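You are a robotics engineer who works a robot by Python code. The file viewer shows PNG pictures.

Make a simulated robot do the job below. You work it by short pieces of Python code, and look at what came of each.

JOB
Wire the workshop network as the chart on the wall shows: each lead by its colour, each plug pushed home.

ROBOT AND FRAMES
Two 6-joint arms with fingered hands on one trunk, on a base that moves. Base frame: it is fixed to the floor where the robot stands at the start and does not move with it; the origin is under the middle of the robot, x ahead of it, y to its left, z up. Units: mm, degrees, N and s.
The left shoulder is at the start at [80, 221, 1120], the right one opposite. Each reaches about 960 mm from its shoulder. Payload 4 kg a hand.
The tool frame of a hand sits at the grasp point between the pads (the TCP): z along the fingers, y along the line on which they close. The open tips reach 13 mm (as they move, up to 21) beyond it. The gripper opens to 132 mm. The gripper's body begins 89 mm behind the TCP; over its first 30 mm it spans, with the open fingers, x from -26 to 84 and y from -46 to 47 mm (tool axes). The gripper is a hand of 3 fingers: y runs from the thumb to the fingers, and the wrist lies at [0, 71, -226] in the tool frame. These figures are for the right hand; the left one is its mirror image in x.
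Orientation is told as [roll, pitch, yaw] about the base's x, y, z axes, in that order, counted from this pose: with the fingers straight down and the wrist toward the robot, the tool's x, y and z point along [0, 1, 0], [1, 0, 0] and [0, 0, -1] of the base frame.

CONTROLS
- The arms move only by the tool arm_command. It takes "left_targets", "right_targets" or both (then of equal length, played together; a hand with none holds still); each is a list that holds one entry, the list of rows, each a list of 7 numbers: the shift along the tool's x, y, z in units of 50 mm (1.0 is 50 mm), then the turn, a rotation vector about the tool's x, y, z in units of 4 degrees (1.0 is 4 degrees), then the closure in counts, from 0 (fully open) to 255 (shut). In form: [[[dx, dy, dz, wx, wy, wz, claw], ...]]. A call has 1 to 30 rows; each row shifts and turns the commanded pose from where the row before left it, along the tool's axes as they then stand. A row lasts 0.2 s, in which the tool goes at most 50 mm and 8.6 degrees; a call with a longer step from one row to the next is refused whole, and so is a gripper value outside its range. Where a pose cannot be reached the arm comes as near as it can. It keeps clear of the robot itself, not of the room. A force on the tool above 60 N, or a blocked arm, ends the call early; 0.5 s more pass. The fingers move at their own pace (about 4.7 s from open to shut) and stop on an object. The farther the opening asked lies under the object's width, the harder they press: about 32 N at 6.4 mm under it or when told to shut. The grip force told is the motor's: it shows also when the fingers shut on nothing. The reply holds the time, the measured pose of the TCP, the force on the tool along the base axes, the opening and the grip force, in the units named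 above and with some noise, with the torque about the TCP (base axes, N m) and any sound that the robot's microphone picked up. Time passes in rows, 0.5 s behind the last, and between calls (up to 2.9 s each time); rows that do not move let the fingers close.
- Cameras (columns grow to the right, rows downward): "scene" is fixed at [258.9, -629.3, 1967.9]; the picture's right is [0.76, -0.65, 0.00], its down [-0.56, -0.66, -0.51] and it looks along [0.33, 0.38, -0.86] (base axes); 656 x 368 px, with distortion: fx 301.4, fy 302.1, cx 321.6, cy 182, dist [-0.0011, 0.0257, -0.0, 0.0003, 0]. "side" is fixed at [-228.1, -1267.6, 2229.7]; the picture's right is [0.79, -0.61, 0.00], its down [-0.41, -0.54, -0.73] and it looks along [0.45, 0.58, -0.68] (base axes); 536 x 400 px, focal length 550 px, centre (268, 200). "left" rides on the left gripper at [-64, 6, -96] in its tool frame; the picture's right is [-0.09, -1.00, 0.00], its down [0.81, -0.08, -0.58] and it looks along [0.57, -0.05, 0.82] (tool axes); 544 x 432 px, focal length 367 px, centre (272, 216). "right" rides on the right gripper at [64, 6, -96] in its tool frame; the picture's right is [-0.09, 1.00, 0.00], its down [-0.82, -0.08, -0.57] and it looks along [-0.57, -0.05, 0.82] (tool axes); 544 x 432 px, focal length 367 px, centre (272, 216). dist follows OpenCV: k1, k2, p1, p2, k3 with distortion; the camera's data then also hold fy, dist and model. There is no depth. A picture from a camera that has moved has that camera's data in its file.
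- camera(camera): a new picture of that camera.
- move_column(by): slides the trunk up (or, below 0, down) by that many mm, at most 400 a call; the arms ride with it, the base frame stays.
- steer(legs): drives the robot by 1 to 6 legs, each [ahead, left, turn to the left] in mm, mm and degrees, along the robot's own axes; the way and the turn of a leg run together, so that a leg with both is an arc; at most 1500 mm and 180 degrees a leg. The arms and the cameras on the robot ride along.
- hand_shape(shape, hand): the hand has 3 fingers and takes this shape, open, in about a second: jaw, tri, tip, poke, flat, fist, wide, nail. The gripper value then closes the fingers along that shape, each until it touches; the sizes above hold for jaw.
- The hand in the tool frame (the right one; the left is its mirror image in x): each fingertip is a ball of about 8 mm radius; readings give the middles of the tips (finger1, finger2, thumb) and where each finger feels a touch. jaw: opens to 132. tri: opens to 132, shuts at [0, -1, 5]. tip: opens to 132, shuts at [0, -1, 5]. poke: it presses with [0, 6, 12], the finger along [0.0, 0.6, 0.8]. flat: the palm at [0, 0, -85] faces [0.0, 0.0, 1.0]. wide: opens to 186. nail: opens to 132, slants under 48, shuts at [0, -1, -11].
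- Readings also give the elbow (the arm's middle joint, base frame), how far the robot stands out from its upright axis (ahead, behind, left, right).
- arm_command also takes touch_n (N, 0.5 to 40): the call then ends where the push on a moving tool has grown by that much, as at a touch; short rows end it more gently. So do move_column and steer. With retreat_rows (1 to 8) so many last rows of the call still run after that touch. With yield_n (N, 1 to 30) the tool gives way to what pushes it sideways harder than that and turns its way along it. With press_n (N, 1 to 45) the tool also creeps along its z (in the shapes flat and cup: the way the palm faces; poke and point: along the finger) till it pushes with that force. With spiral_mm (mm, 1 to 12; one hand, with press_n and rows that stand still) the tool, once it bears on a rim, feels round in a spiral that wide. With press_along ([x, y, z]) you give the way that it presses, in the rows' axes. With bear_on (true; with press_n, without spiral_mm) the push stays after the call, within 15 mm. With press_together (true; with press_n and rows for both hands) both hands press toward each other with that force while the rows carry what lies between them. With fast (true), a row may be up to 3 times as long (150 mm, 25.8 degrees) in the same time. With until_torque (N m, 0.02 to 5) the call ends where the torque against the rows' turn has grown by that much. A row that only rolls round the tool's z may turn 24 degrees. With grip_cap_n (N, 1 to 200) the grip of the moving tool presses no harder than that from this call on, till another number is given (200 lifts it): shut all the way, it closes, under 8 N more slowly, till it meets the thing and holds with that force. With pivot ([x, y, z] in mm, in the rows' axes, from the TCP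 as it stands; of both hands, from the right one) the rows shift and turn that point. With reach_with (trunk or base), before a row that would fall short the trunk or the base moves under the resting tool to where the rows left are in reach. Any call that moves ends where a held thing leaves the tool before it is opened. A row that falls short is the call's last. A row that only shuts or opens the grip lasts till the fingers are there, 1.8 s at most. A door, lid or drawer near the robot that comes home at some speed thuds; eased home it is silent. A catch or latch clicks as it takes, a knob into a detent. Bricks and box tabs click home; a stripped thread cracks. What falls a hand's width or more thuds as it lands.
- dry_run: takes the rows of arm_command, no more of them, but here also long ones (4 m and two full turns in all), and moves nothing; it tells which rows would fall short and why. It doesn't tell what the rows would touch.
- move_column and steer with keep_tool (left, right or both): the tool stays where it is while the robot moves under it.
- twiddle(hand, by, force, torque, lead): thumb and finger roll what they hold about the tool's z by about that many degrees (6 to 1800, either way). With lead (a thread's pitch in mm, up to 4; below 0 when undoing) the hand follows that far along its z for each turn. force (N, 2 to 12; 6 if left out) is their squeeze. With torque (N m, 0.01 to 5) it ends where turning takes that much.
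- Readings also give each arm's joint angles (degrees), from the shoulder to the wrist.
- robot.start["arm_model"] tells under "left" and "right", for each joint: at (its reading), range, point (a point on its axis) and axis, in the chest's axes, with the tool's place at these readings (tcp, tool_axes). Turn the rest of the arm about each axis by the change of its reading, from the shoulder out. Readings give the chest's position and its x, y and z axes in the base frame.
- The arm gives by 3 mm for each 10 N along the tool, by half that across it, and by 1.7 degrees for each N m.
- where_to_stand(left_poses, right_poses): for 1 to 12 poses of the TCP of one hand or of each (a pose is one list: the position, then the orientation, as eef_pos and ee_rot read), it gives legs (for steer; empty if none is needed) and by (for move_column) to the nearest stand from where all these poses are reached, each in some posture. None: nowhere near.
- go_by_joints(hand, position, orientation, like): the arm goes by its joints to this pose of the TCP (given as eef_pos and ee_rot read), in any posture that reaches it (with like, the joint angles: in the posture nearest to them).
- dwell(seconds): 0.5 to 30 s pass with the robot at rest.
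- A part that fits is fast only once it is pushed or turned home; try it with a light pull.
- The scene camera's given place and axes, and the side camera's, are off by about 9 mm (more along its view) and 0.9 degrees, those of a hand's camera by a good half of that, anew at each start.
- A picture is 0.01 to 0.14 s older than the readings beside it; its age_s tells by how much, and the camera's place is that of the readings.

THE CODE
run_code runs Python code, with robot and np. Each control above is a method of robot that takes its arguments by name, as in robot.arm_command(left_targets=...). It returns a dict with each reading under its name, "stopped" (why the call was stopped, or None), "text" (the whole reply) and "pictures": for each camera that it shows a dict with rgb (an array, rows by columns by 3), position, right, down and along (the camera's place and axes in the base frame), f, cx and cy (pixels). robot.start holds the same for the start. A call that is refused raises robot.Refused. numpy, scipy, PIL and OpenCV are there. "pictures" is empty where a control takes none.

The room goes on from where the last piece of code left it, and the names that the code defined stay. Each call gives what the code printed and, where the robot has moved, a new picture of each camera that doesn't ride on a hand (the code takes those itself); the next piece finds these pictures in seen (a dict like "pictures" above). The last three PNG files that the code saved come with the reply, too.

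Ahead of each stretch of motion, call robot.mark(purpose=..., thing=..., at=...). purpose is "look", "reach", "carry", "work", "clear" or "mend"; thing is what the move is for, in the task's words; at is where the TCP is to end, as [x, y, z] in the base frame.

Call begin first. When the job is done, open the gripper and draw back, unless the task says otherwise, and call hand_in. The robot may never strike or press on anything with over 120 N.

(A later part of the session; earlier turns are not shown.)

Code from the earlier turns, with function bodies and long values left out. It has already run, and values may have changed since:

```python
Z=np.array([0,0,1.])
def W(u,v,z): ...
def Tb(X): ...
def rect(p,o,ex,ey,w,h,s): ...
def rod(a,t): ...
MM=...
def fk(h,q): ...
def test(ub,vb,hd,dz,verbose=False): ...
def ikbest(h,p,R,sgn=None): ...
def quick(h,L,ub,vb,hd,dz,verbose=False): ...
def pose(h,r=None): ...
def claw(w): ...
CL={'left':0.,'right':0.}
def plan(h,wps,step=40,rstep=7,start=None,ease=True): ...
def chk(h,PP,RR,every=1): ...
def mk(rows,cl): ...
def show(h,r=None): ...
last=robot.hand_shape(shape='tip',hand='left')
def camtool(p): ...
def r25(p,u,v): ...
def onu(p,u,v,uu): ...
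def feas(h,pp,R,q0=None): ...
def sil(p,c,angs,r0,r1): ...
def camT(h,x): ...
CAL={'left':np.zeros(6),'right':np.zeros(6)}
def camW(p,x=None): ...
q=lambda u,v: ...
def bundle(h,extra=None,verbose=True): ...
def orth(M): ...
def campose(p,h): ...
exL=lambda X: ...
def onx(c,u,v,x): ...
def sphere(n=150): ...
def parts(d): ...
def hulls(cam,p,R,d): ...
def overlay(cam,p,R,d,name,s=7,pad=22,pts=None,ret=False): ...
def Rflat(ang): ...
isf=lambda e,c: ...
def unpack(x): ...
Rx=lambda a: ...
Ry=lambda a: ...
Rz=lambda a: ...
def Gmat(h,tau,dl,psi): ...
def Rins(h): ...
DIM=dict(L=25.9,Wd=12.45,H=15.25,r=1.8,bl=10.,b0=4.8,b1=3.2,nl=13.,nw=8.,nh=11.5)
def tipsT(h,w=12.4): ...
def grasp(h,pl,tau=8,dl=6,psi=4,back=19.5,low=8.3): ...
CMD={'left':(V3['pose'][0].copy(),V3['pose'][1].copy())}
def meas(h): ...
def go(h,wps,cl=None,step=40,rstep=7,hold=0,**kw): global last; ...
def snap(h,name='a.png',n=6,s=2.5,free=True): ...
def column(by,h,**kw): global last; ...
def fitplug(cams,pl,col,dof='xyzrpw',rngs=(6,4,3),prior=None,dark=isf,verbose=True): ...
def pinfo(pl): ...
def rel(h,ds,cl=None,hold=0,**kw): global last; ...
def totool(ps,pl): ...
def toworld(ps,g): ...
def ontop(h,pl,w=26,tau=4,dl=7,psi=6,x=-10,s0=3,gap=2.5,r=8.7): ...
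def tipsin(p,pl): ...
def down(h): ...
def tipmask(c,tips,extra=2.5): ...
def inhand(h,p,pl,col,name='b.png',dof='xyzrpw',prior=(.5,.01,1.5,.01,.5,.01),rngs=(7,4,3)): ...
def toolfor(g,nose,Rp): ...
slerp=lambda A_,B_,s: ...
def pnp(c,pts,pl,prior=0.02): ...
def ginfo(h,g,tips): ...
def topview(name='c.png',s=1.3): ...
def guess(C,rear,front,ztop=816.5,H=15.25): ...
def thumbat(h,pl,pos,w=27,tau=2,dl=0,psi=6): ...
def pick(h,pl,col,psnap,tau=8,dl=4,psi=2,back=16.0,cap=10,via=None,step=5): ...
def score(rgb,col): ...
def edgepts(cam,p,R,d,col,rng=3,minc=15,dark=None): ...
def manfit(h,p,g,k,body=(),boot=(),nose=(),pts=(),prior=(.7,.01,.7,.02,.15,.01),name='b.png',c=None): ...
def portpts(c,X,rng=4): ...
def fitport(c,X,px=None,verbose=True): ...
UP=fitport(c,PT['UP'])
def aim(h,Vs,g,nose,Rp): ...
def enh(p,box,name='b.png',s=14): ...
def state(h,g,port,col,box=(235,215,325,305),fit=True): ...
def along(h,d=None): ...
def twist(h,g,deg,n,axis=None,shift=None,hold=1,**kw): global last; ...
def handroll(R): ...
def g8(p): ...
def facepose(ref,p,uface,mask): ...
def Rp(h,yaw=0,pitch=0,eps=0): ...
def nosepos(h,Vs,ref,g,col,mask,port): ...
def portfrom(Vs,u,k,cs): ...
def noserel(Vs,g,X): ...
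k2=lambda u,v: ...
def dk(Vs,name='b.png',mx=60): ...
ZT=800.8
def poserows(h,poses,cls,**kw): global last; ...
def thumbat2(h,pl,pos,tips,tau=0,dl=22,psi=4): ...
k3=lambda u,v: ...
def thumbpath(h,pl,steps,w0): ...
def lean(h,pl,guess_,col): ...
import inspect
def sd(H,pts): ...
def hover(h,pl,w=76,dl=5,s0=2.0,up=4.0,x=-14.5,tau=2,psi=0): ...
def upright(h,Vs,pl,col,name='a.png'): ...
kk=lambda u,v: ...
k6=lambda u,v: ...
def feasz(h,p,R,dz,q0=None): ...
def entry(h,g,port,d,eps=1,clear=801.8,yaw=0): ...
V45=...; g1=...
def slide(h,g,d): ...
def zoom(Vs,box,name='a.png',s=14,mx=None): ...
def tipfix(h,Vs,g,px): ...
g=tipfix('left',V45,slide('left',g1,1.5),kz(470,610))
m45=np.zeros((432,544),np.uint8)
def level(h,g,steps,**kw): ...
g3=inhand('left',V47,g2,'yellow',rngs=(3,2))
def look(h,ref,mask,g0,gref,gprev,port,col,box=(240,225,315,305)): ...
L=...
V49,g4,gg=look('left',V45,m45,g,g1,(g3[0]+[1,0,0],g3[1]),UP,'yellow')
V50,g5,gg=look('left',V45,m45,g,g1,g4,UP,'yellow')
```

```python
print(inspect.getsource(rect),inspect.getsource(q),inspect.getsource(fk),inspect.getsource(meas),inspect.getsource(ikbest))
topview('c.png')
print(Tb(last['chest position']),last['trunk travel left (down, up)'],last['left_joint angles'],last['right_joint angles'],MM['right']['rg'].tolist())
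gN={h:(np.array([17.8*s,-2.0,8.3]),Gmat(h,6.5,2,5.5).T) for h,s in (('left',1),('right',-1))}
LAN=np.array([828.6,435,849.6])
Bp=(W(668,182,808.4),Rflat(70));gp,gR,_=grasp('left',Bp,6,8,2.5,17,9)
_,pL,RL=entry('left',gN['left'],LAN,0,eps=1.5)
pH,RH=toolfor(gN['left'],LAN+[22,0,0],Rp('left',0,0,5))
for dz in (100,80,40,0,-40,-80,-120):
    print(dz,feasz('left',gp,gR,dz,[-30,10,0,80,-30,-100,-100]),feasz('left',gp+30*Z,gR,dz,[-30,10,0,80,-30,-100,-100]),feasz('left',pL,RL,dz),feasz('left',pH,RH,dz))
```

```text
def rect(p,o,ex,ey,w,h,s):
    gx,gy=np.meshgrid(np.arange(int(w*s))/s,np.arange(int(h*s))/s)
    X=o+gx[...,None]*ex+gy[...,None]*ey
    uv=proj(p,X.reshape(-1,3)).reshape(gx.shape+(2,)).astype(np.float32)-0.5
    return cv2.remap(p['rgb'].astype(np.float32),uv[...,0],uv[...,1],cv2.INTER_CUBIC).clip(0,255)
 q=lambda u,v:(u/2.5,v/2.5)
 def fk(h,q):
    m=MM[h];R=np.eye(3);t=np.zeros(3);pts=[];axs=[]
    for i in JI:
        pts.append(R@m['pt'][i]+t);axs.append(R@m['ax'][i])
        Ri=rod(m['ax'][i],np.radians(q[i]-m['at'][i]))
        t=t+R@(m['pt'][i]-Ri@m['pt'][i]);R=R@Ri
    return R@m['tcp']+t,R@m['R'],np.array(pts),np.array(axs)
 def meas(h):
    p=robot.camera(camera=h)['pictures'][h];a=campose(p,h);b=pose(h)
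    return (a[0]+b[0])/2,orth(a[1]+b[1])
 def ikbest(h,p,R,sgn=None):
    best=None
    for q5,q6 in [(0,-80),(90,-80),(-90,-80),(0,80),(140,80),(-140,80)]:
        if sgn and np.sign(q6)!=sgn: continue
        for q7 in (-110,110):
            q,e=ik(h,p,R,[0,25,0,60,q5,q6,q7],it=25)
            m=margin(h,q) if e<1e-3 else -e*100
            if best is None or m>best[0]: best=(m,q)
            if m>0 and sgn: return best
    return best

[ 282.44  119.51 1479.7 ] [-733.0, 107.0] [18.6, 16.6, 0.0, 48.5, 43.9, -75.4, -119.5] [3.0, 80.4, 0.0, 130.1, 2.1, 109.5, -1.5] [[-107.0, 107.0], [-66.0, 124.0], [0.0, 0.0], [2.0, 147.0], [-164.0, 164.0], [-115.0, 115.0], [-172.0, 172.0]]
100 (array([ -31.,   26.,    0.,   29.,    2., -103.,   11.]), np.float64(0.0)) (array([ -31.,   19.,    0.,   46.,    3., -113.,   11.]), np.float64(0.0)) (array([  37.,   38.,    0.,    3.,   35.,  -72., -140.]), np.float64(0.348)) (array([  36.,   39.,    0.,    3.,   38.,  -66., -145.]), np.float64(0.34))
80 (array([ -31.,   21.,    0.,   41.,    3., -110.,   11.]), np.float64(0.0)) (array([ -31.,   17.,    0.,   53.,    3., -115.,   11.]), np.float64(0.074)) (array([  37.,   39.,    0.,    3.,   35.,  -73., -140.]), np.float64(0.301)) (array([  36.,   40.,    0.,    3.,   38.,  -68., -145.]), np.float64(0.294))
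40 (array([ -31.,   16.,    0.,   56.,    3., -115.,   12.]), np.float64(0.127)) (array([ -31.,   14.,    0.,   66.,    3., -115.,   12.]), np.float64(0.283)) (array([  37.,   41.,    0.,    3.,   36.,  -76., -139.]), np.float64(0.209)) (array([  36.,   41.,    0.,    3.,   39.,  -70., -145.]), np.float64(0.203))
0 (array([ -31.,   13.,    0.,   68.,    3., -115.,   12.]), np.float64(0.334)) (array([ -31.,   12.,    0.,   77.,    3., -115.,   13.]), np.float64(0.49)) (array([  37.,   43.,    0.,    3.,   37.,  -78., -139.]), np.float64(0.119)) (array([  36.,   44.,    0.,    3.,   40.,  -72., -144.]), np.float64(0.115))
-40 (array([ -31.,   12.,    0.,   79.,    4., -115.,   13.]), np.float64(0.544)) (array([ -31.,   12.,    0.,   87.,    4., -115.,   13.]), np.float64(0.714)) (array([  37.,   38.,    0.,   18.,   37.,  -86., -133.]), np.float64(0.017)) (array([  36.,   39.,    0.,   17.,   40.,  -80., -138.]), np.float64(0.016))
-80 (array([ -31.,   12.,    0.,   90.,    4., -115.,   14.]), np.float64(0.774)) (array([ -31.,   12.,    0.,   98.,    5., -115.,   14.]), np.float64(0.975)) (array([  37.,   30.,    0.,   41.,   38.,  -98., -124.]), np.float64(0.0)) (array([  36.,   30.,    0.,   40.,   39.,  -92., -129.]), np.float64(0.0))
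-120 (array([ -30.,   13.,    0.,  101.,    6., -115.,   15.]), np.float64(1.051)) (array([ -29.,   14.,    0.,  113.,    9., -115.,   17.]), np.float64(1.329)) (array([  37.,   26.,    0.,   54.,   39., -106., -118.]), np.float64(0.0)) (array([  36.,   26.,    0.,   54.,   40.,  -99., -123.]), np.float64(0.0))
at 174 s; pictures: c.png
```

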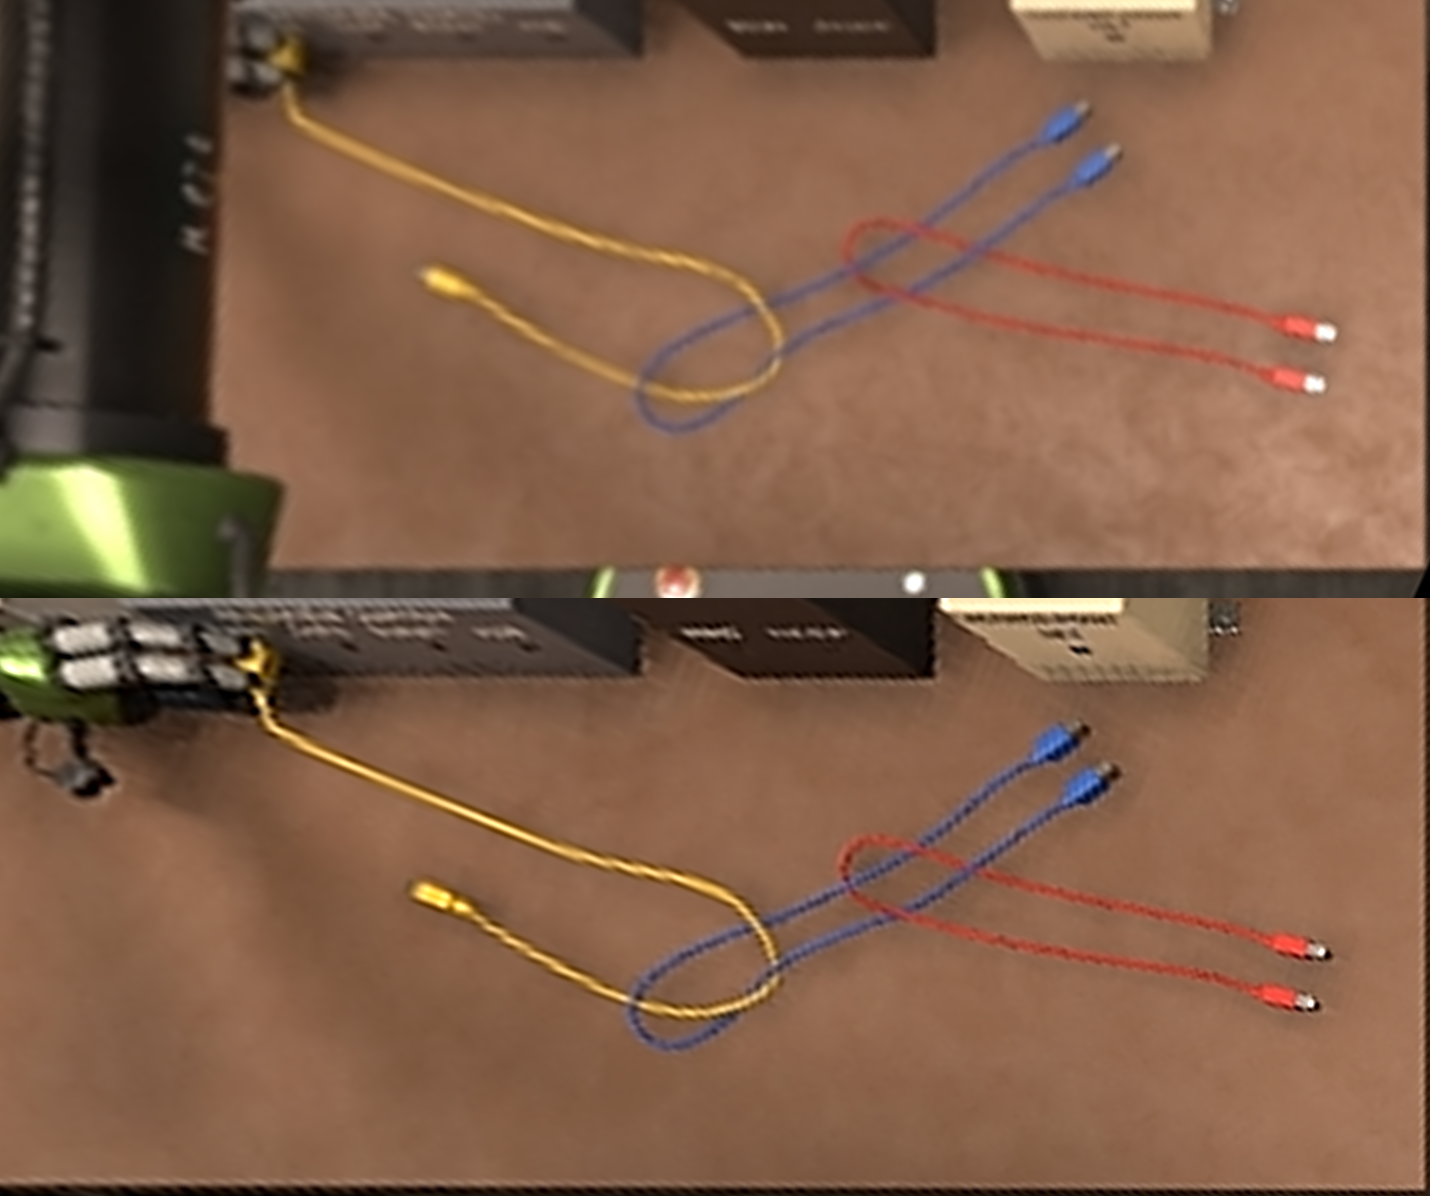

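```python
def dry(h,wp,step=40,rstep=7):
    rows,PP,RR=plan(h,wp,step,rstep,start=CMD[h]);t=robot.dry_run(**{h+'_targets':mk(rows[:30],CL[h])})['text'];print(len(rows),t.split('\n')[0] if t.startswith('every') else t);return t.startswith('every')
def letgo(h,g,w=25):
    s=1 if h=='left' else -1
    L=level(h,g,[(1,0,0,0,2.5),(1,0,0,0,6),(0,2*s,.5,0,10),(-2,9*s,3,0,15),(-6,19*s,8,0,21),(-12,27*s,14,0,27),(-17,30*s,18,0,31)],dry=True)
    poserows(h,L,claw(w));print(last.get(h+'_touch'))
robot.mark(purpose='clear',thing='yellow lead, first plug',at=[float(x) for x in W(792,302,870)])
letgo('left',g1)
V52=snap('left','a.png')
gp,gR,_=grasp('left',Bp,6,4,2.5,17,9)
robot.mark(purpose='reach',thing='yellow lead, second plug',at=[float(x) for x in gp])
column(102,'left')
p0,Ra=CMD['left']
wp=[(W(715,225,880),slerp(Ra,gR,.6)),(gp+24*Z,gR)]
if dry('left',wp,25):
    go('left',wp,step=25);V53=snap('left','b.png')
```

```text
t 175.4 stop None | uvz [791.25 300.3  871.6 ] ang 3.1 tilt 8.3 roll 50.1 F [ 0.33 -0.42 -0.6 ] w 24.9 g 0.2
   meas-cmd [ 0.21  0.36 -0.05]
None
t 177.4 stop None | uvz [792.3  299.57 975.5 ] ang 3.2 tilt 8.2 roll 50.2 F [-0.32  0.01  0.2 ] w 24.9 g 0.0
   meas-cmd [ 1.43 -0.55 -0.07] [-835.0, 5.0]
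13 every row is in reach
t 180.5 stop None | uvz [663.52 163.73 842.3 ] ang 67.9 tilt 6.0 roll -3.9 F [-0.74  0.41  0.3 ] w 24.9 g 0.0
   meas-cmd [ 0.36 -0.86  1.16] [-0.06 -0.1   0.34]
at 181 s; pictures: scene, side, a.png, b.png
```

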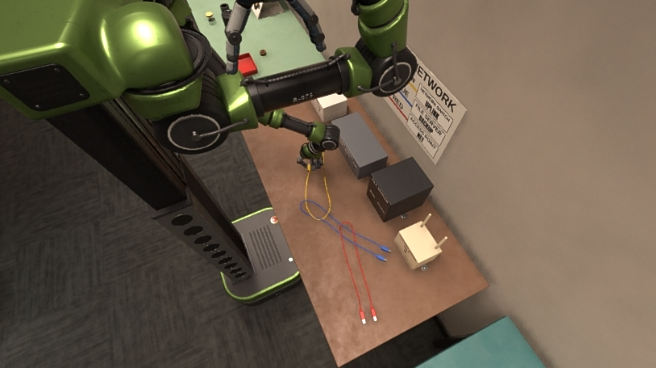

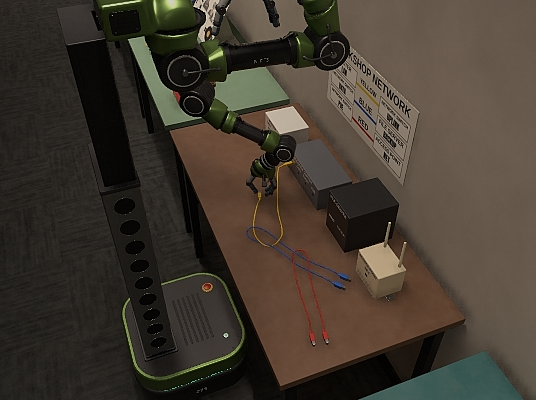

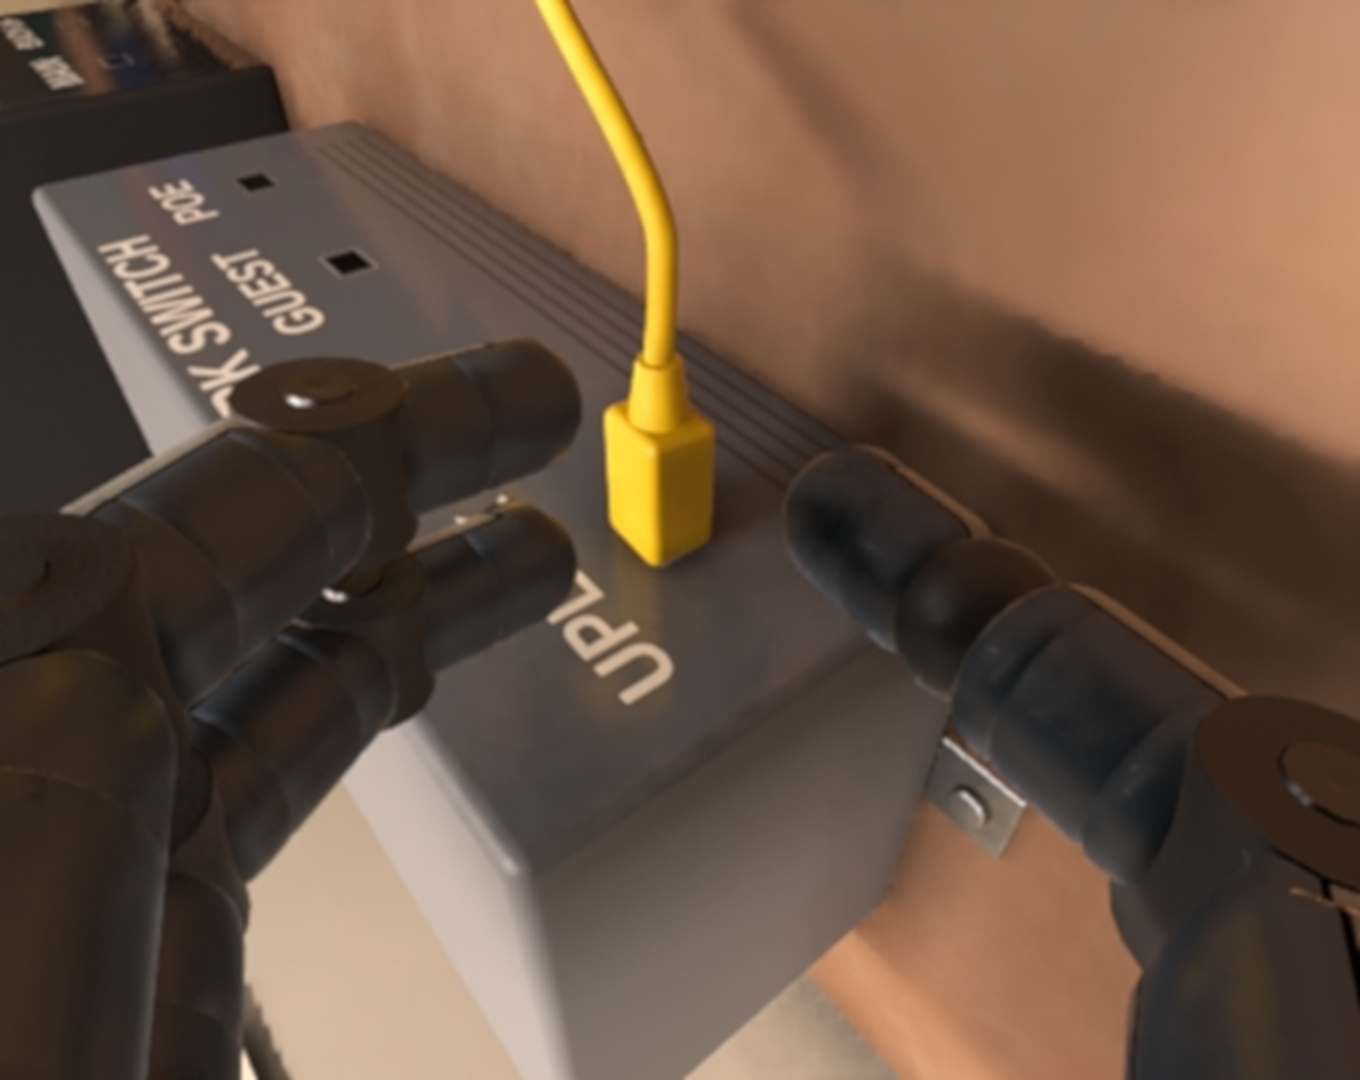

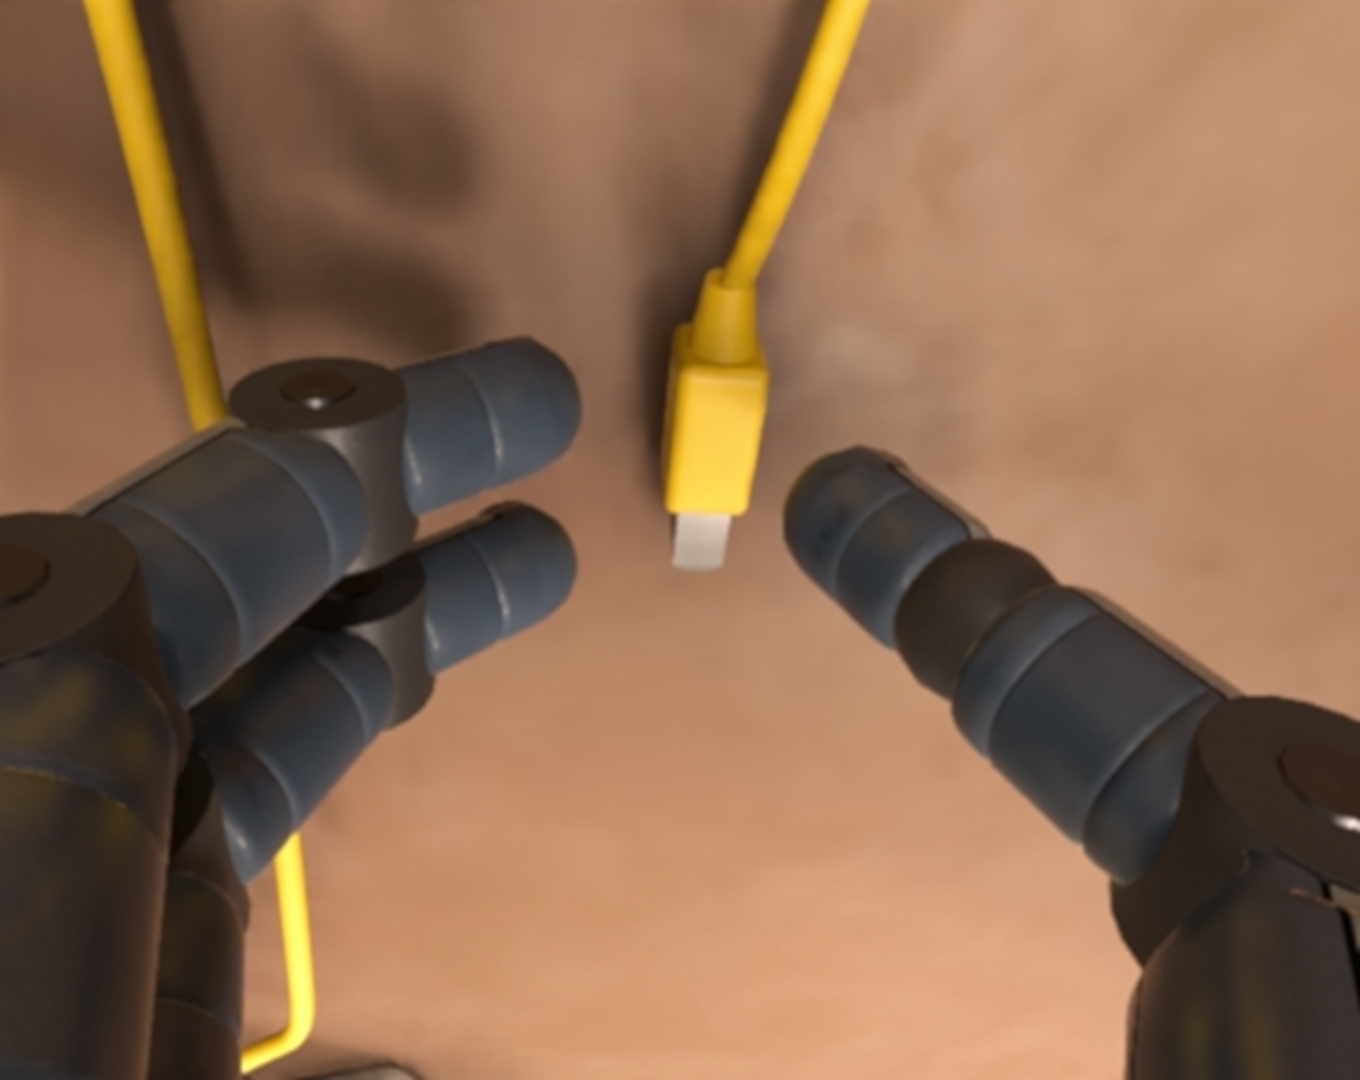

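```python
C53=camW(V53);b1,b2=upright('left',V53,guess(C53,(722,370),(706,508)),'yellow')
def descend(h,pl,Vs,col,back=17.3,tau=6,dl=6,psi=3.5,step=7):
    gp,gR,tt=grasp(h,pl,tau,dl,psi,back,9.0);print(tt)
    gp=gp+CMD[h][0]-Vs['pose'][0]
    rows,PP,RR=plan(h,[(gp+2.5*Z,gR)],step,5,start=CMD[h])
    L=list(zip(PP[1:],RR[1:]))+[(gp+z*Z,gR) for z in (1.4,.6,0)]
    poserows(h,L,CL[h],touch_n=3);print(last.get(h+'_touch'))
    Va=snap(h,None,free=False);pa,E=fitplug([camW(Va)],pl,col,'xyzw',dark=tipmask(camT(h,CAL[h]),Va['tips']));pinfo(pa);print(tipsin(Va,pa))
    overlay(camW(Va),*pa,DIM,'b.png',pts=E[0],pad=50,s=5)
    return Va,pa
Bp=(np.r_[((b1[0]+b2[0])/2)[:2],ZT+7.6],b2[1])
if np.linalg.norm(b1[0]-b2[0])<4: V54,Bq=descend('left',Bp,V53,'yellow')
```

```text
guess len 24.0 ang 68.9
fit xyzw [ 0.48 -0.29 -1.51  0.74] res 0.26 [130]
plug front [662.69 184.3  810.39] ang 68.2 pitch 0.0 roll 0.0
[[-29.8, 26.4, -24.0], [-6.3, 27.3, -26.3], [-17.7, -13.9, -29.4]]
fit xyw [ 0.94 -0.34 -0.08] res 0.35 [121]
plug front [662.71 185.31 808.4 ] ang 68.3 pitch 0.0 roll 0.0
[[-30.8, 26.7, -25.9], [-7.3, 27.7, -28.3], [-18.6, -13.5, -31.4]]
crop 243 85 7
[[-30.79  13.36  -1.38]
 [ -6.57  14.84  -3.93]
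 [-17.3  -14.84  -6.38]]
t 182.9 stop None | uvz [656.66 165.49 817.6 ] ang 64.9 tilt 5.9 roll -5.8 F [-0.31 -0.72 -0.3 ] w 24.9 g 0.2
   meas-cmd [ 0.24 -1.47  0.97]
None
fit xyzw [-0.08  0.26 -0.4   0.54] res 0.22 [134]
plug front [663.02 184.58 808.8 ] ang 67.7 pitch 0.0 roll 0.0
[[-31.5  19.2  -1.2]
 [ -8.   21.2  -3.4]
 [-17.7 -20.3  -8. ]]
crop 200 90 5
at 183 s; pictures: scene, side, a.png, b.png
```

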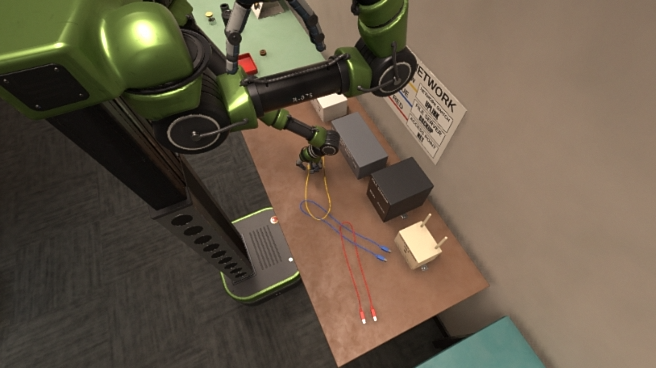

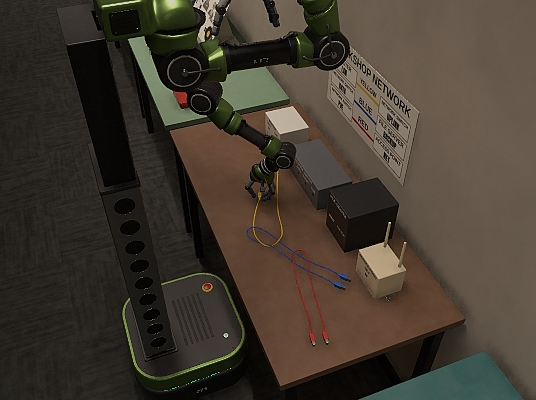

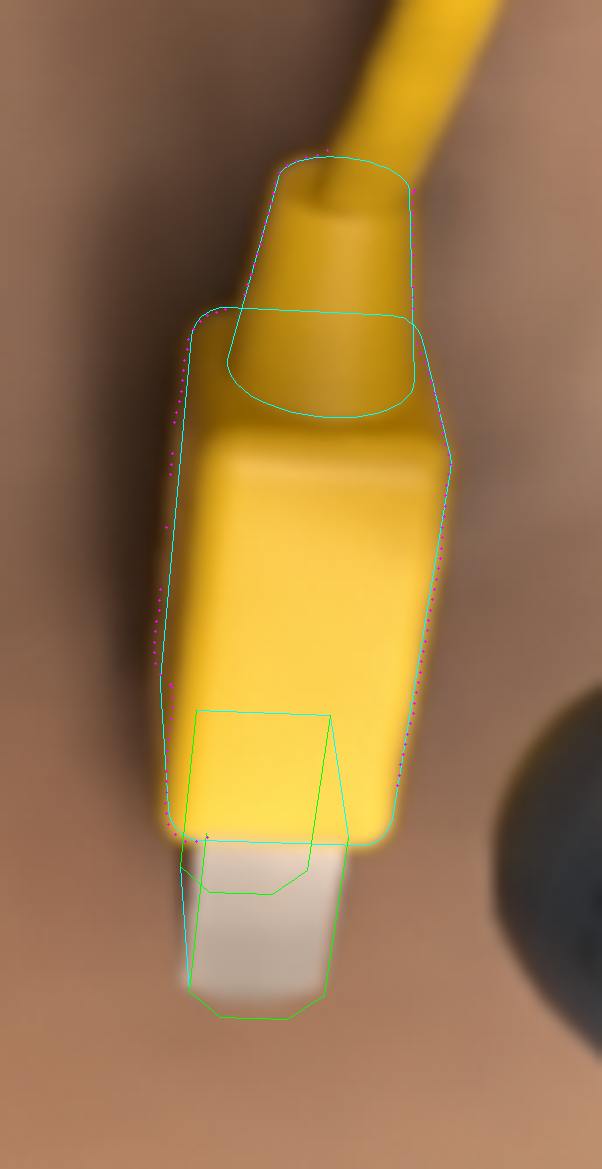

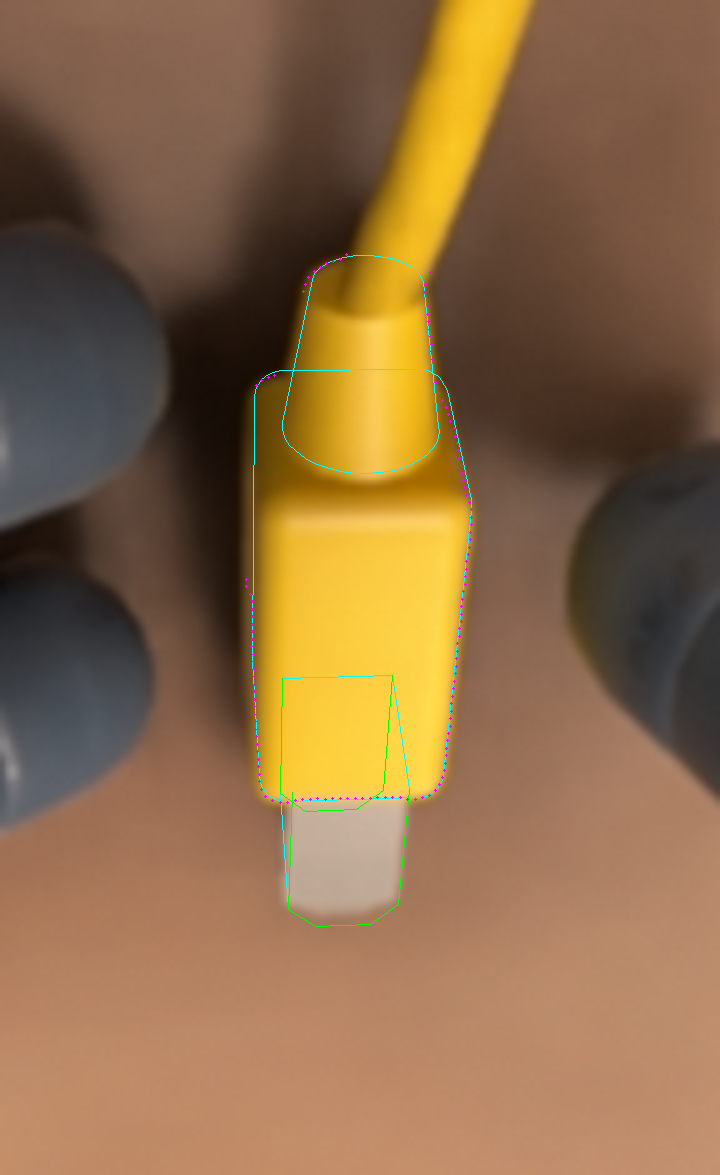

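```python
DIM['nl']=13.2
def settle(h,pl,dx,dy,dz,droll,cap=7):
    s=1 if h=='left' else -1
    p0,Ra=CMD[h];f=p0+Ra@np.array([0,14,5.]);dR=rod(pl[1][:,0],np.radians(droll*s));p=f+dR@(p0-f)+pl[1]@np.array([dx,dy,dz]);R=dR@Ra
    poserows(h,[(p,R)]*5,[CL[h]]+[255]*4,grip_cap_n=cap);print(last[h+'_fingertips'],last.get(h+'_touch'))
    return snap(h,None,free=False)
V55=settle('left',Bq,0.3,0,0.9,-3)
g=inhand('left',V55,gN['left'],'yellow',name='a.png',rngs=(6,3,2),prior=(.3,.01,.5,.01,.2,.01))
```

```text
t 184.8 stop None | uvz [654.55 165.61 816.3 ] ang 65.2 tilt 6.0 roll -3.2 F [ 0.59 -0.25  1.9 ] w 7.2 g 6.9
   meas-cmd [-0.63 -2.13  1.01]
[[-13.1, 12.7, 5.4], [12.1, 11.8, 5.6], [-0.6, -13.5, 3.5]] [[-11.9, 6.9, 7.3], [10.9, 6.4, 6.4], [1.3, -6.5, 3.3]]
fit xyzrpw [-1.13  0.34 -2.01  1.68 -9.33 -1.61] res 0.17 [55]
in hand: front [16.5  -1.93  8.24] psi,tau,delta [ 6.98 15.96  1.33] 
tips in plug frame [[-30.7, 11.0, 5.7], [-6.5, 13.1, -1.0], [-16.3, -13.5, -0.1]]
crop 225 128 7
at 185 s; pictures: scene, side, a.png
```

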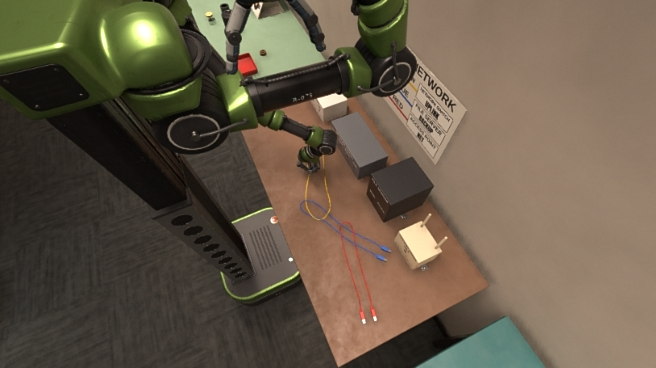

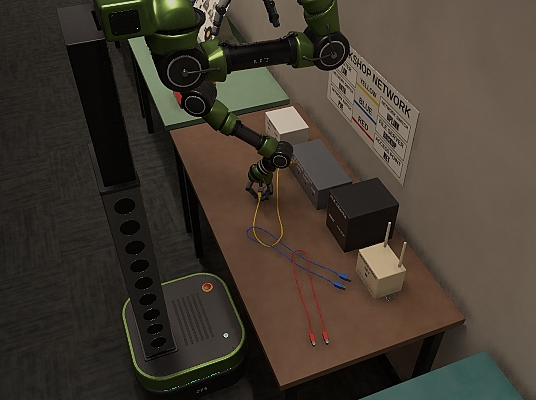

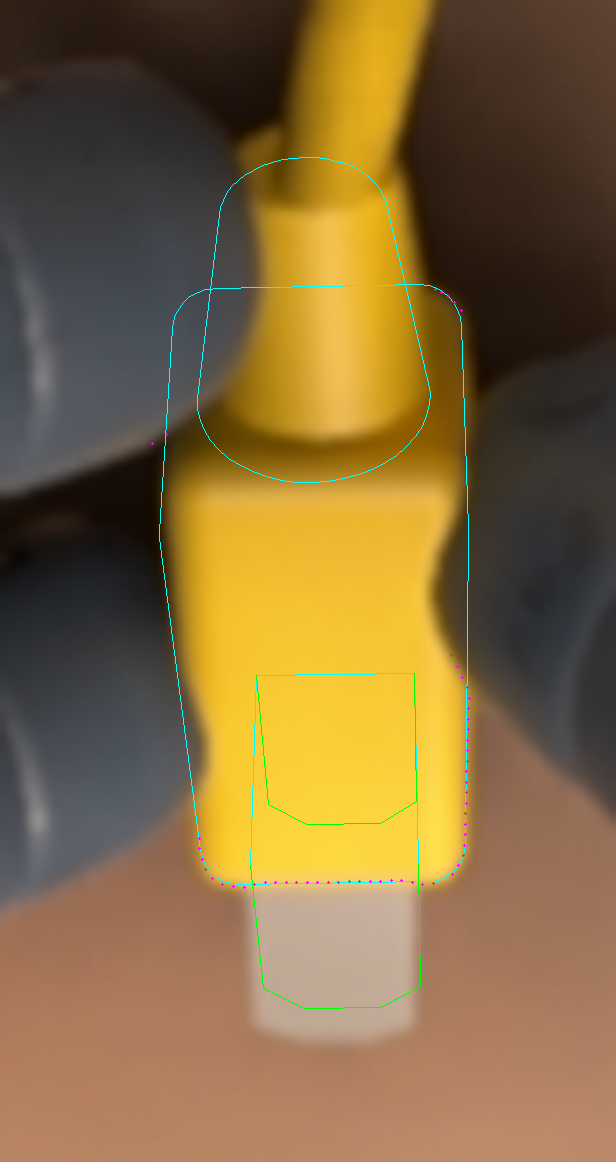

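```python
g=manfit('left',V55,(np.array([17.8,-2,9.5]),Gmat('left',6,1,6).T),lambda u,v:(225+u/7,128+v/7),body=[(462,310),(168,490),(178,600),(198,840),(250,886),(400,883),(466,820),(468,720)],boot=[(408,180),(422,280)],nose=[(250,900),(253,1020),(416,900),(416,1015),(310,1043),(360,1042)],pts=[((-35.9,0,-3.2),(330,205)),((-25.9,0,-4.8),(325,440))],prior=(.5,.01,.5,.02,.05,.01),name='a.png')
pit,p1,R1=entry('left',g,LAN+[0,0,2],-8,eps=2,clear=804);print(pit,Tb(p1),handroll(R1))
p0,Ra=CMD['left']
for f in (.4,.5,.6,.7,.8):
  for fr in (.6,.8):
    pm=p0+(p1-p0)*f;pm[2]=868;Rm=slerp(Ra,R1,fr)
    print(f,fr,Tb(pm),[feasz('left',pm,Rm,dz,[0,25,0,40,10,-90,-60]) for dz in (0,-170)])
print(feasz('left',p1,R1,-170,[37,30,0,40,38,-98,-124]))
```

```text
[-1.11  0.07 -2.6  -0.86 -3.06  0.54] res [-0.2  0.8  0.4 -0.1 -0.3 -0.3  0.1 -0.2  0.2 -0.3 -0.3  0.1  0.1  0.4  0.1  0.1 -1.1  0.4  0.1 -0.6]
in hand: front [16.9  -1.72  7.49] nose [29.68 -2.91  9.55] psi,tau,delta [5.62 8.96 2.17] 
tips in plug frame [[-31.1, 11.5, 3.2], [-6.3, 13.0, -0.6], [-16.8, -13.3, -1.7]]
crop 227 122 7
8.0 [789.8  439.68 856.34] 85.44822828650618
0.4 0.6 [709.53 276.8  868.  ] [(array([ 11.,  -5.,   0.,  77.,  13., -78., -71.]), np.float64(0.0)), (array([  11.,   -9.,    0.,  110.,   13., -107.,  -65.]), np.float64(0.0))]
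0.4 0.8 [709.53 276.8  868.  ] [(array([  20.,    1.,    0.,   61.,   29.,  -73., -100.]), np.float64(0.0)), (array([  20.,   -8.,    0.,  101.,   28., -100.,  -86.]), np.float64(0.0))]
0.5 0.6 [722.91 303.95 868.  ] [(array([ 15.,  -2.,   0.,  74.,  12., -79., -75.]), np.float64(0.0)), (array([  15.,   -6.,    0.,  108.,   13., -108.,  -69.]), np.float64(0.0))]
0.5 0.8 [722.91 303.95 868.  ] [(array([  24.,    5.,    0.,   57.,   29.,  -74., -103.]), np.float64(0.0)), (array([  24.,   -5.,    0.,   98.,   28., -102.,  -89.]), np.float64(0.0))]
0.6 0.6 [736.29 331.1  868.  ] [(array([ 19.,   1.,   0.,  70.,  12., -79., -79.]), np.float64(0.0)), (array([  19.,   -3.,    0.,  104.,   12., -108.,  -73.]), np.float64(0.0))]
0.6 0.8 [736.29 331.1  868.  ] [(array([  27.,    9.,    0.,   51.,   28.,  -74., -106.]), np.float64(0.0)), (array([  27.,   -1.,    0.,   94.,   28., -103.,  -91.]), np.float64(0.0))]
0.7 0.6 [749.66 358.24 868.  ] [(array([ 22.,   5.,   0.,  66.,  11., -79., -82.]), np.float64(0.0)), (array([  22.,    0.,    0.,  101.,   12., -109.,  -76.]), np.float64(0.0))]
0.7 0.8 [749.66 358.24 868.  ] [(array([  29.,   14.,    0.,   44.,   28.,  -73., -110.]), np.float64(0.0)), (array([  29.,    3.,    0.,   89.,   27., -104.,  -94.]), np.float64(0.0))]
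0.8 0.6 [763.04 385.39 868.  ] [(array([ 25.,   9.,   0.,  61.,  11., -79., -85.]), np.float64(0.0)), (array([  25.,    4.,    0.,   97.,   11., -109.,  -79.]), np.float64(0.0))]
0.8 0.8 [763.04 385.39 868.  ] [(array([  32.,   21.,    0.,   33.,   27.,  -70., -113.]), np.float64(0.0)), (array([  32.,    7.,    0.,   85.,   27., -104.,  -96.]), np.float64(0.0))]
(array([  38.,   27.,    0.,   44.,   38.,  -97., -123.]), np.float64(0.0))
at 185 s; pictures: a.png
```

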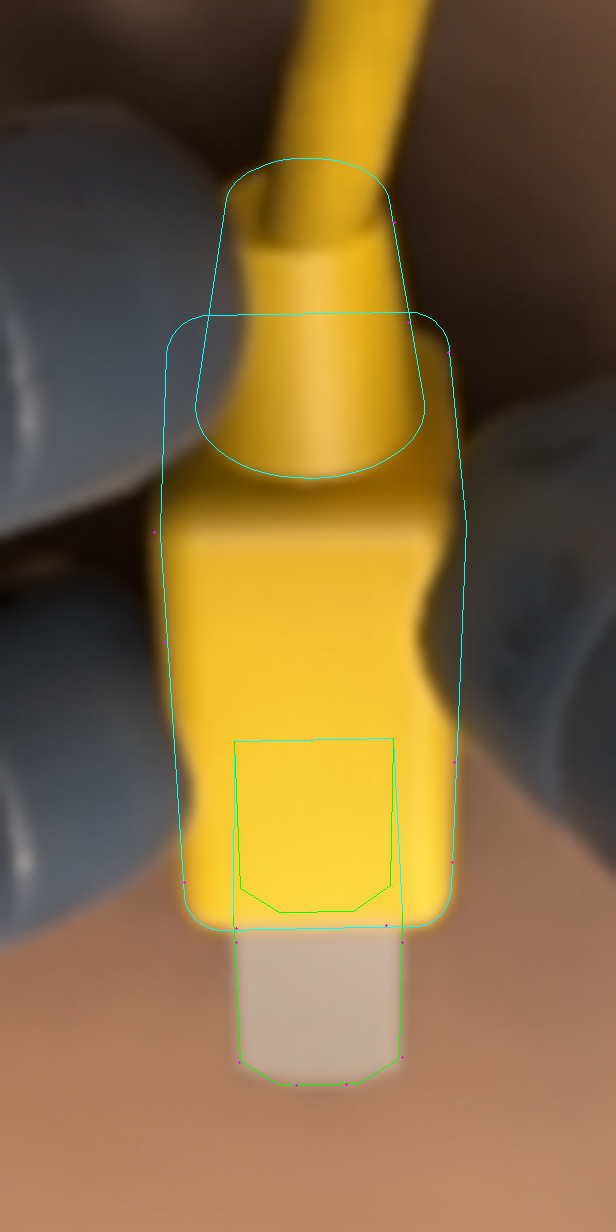

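```python
g=(np.array([17.3,-1.8,8.0]),Gmat('left',7.3,2,5.6).T)
pit,p1,R1=entry('left',g,LAN+[0,0,2],-8,eps=1.5,clear=803.8);print(pit,Tb(p1),handroll(R1))
robot.mark(purpose='carry',thing='yellow lead, second plug: to router LAN',at=[float(x) for x in p1])
wp=[(p0+W(2,8,20),slerp(Ra,R1,.08)),(W(700,275,864),slerp(Ra,R1,.5)),(W(755,375,866),slerp(Ra,R1,.78))]
if dry('left',wp,28,7.5):
    go('left',wp,step=28,rstep=7.5)
    column(-170,'left',keep_tool='left')
    V56=snap('left','c.png')
    wp=[(p1+W(-8,-6,2),slerp(CMD['left'][1],R1,.85)),(p1,R1)]
    if dry('left',wp,14,6):
        go('left',wp,step=14,rstep=6);print(last['left_fingertips'],last.get('left_touch'))
        V57=snap('left','a.png',n=14)
        g1=inhand('left',V57,g,'yellow',rngs=(4,2),prior=(.5,.01,1.5,.01,.5,.01))
```

```text
8.5 [789.53 440.66 856.69] 86.13343240692869
12 every row is in reach
t 187.8 stop None | uvz [754.61 375.7  867.4 ] ang 20.0 tilt -8.9 roll 65.2 F [0.19 0.06 0.4 ] w 7.2 g 7.1
   meas-cmd [-0.61  1.5   1.09] [ 0.02 -0.2   0.21]
t 191.0 stop None | uvz [754.03 374.81 868.1 ] ang 20.2 tilt -9.0 roll 65.0 F [ 0.57 -0.88  0.  ] w 7.2 g 7.0
   meas-cmd [-0.9   1.16  1.82] [-665.0, 175.0]
6 every row is in reach
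t 193.5 stop None | uvz [790.99 438.97 855.6 ] ang 7.4 tilt -2.9 roll 85.2 F [-0.81 -0.44  0.  ] w 6.2 g 6.9
   meas-cmd [ 1.16 -1.32 -0.98] [-0.06  0.25  0.27]
[[-11.7, 6.6, 2.6], [12.1, 11.8, 5.6], [-0.3, -9.7, 2.8]] [None, [9.2, 7.0, 5.3], [3.6, -4.7, 4.6]]
fit xyzrpw [ 3.15  1.33 -0.17 -5.02  0.23 -8.54] res 0.19 [21]
in hand: front [20.23 -2.69  8.26] psi,tau,delta [14.73  6.19  6.93] 
tips in plug frame [[-33.7, 1.4, -1.0], [-11.6, 12.1, -0.0], [-18.8, -11.5, -4.0]]
crop 218 132 7
at 194 s; pictures: scene, side, c.png, a.png, b.png
```

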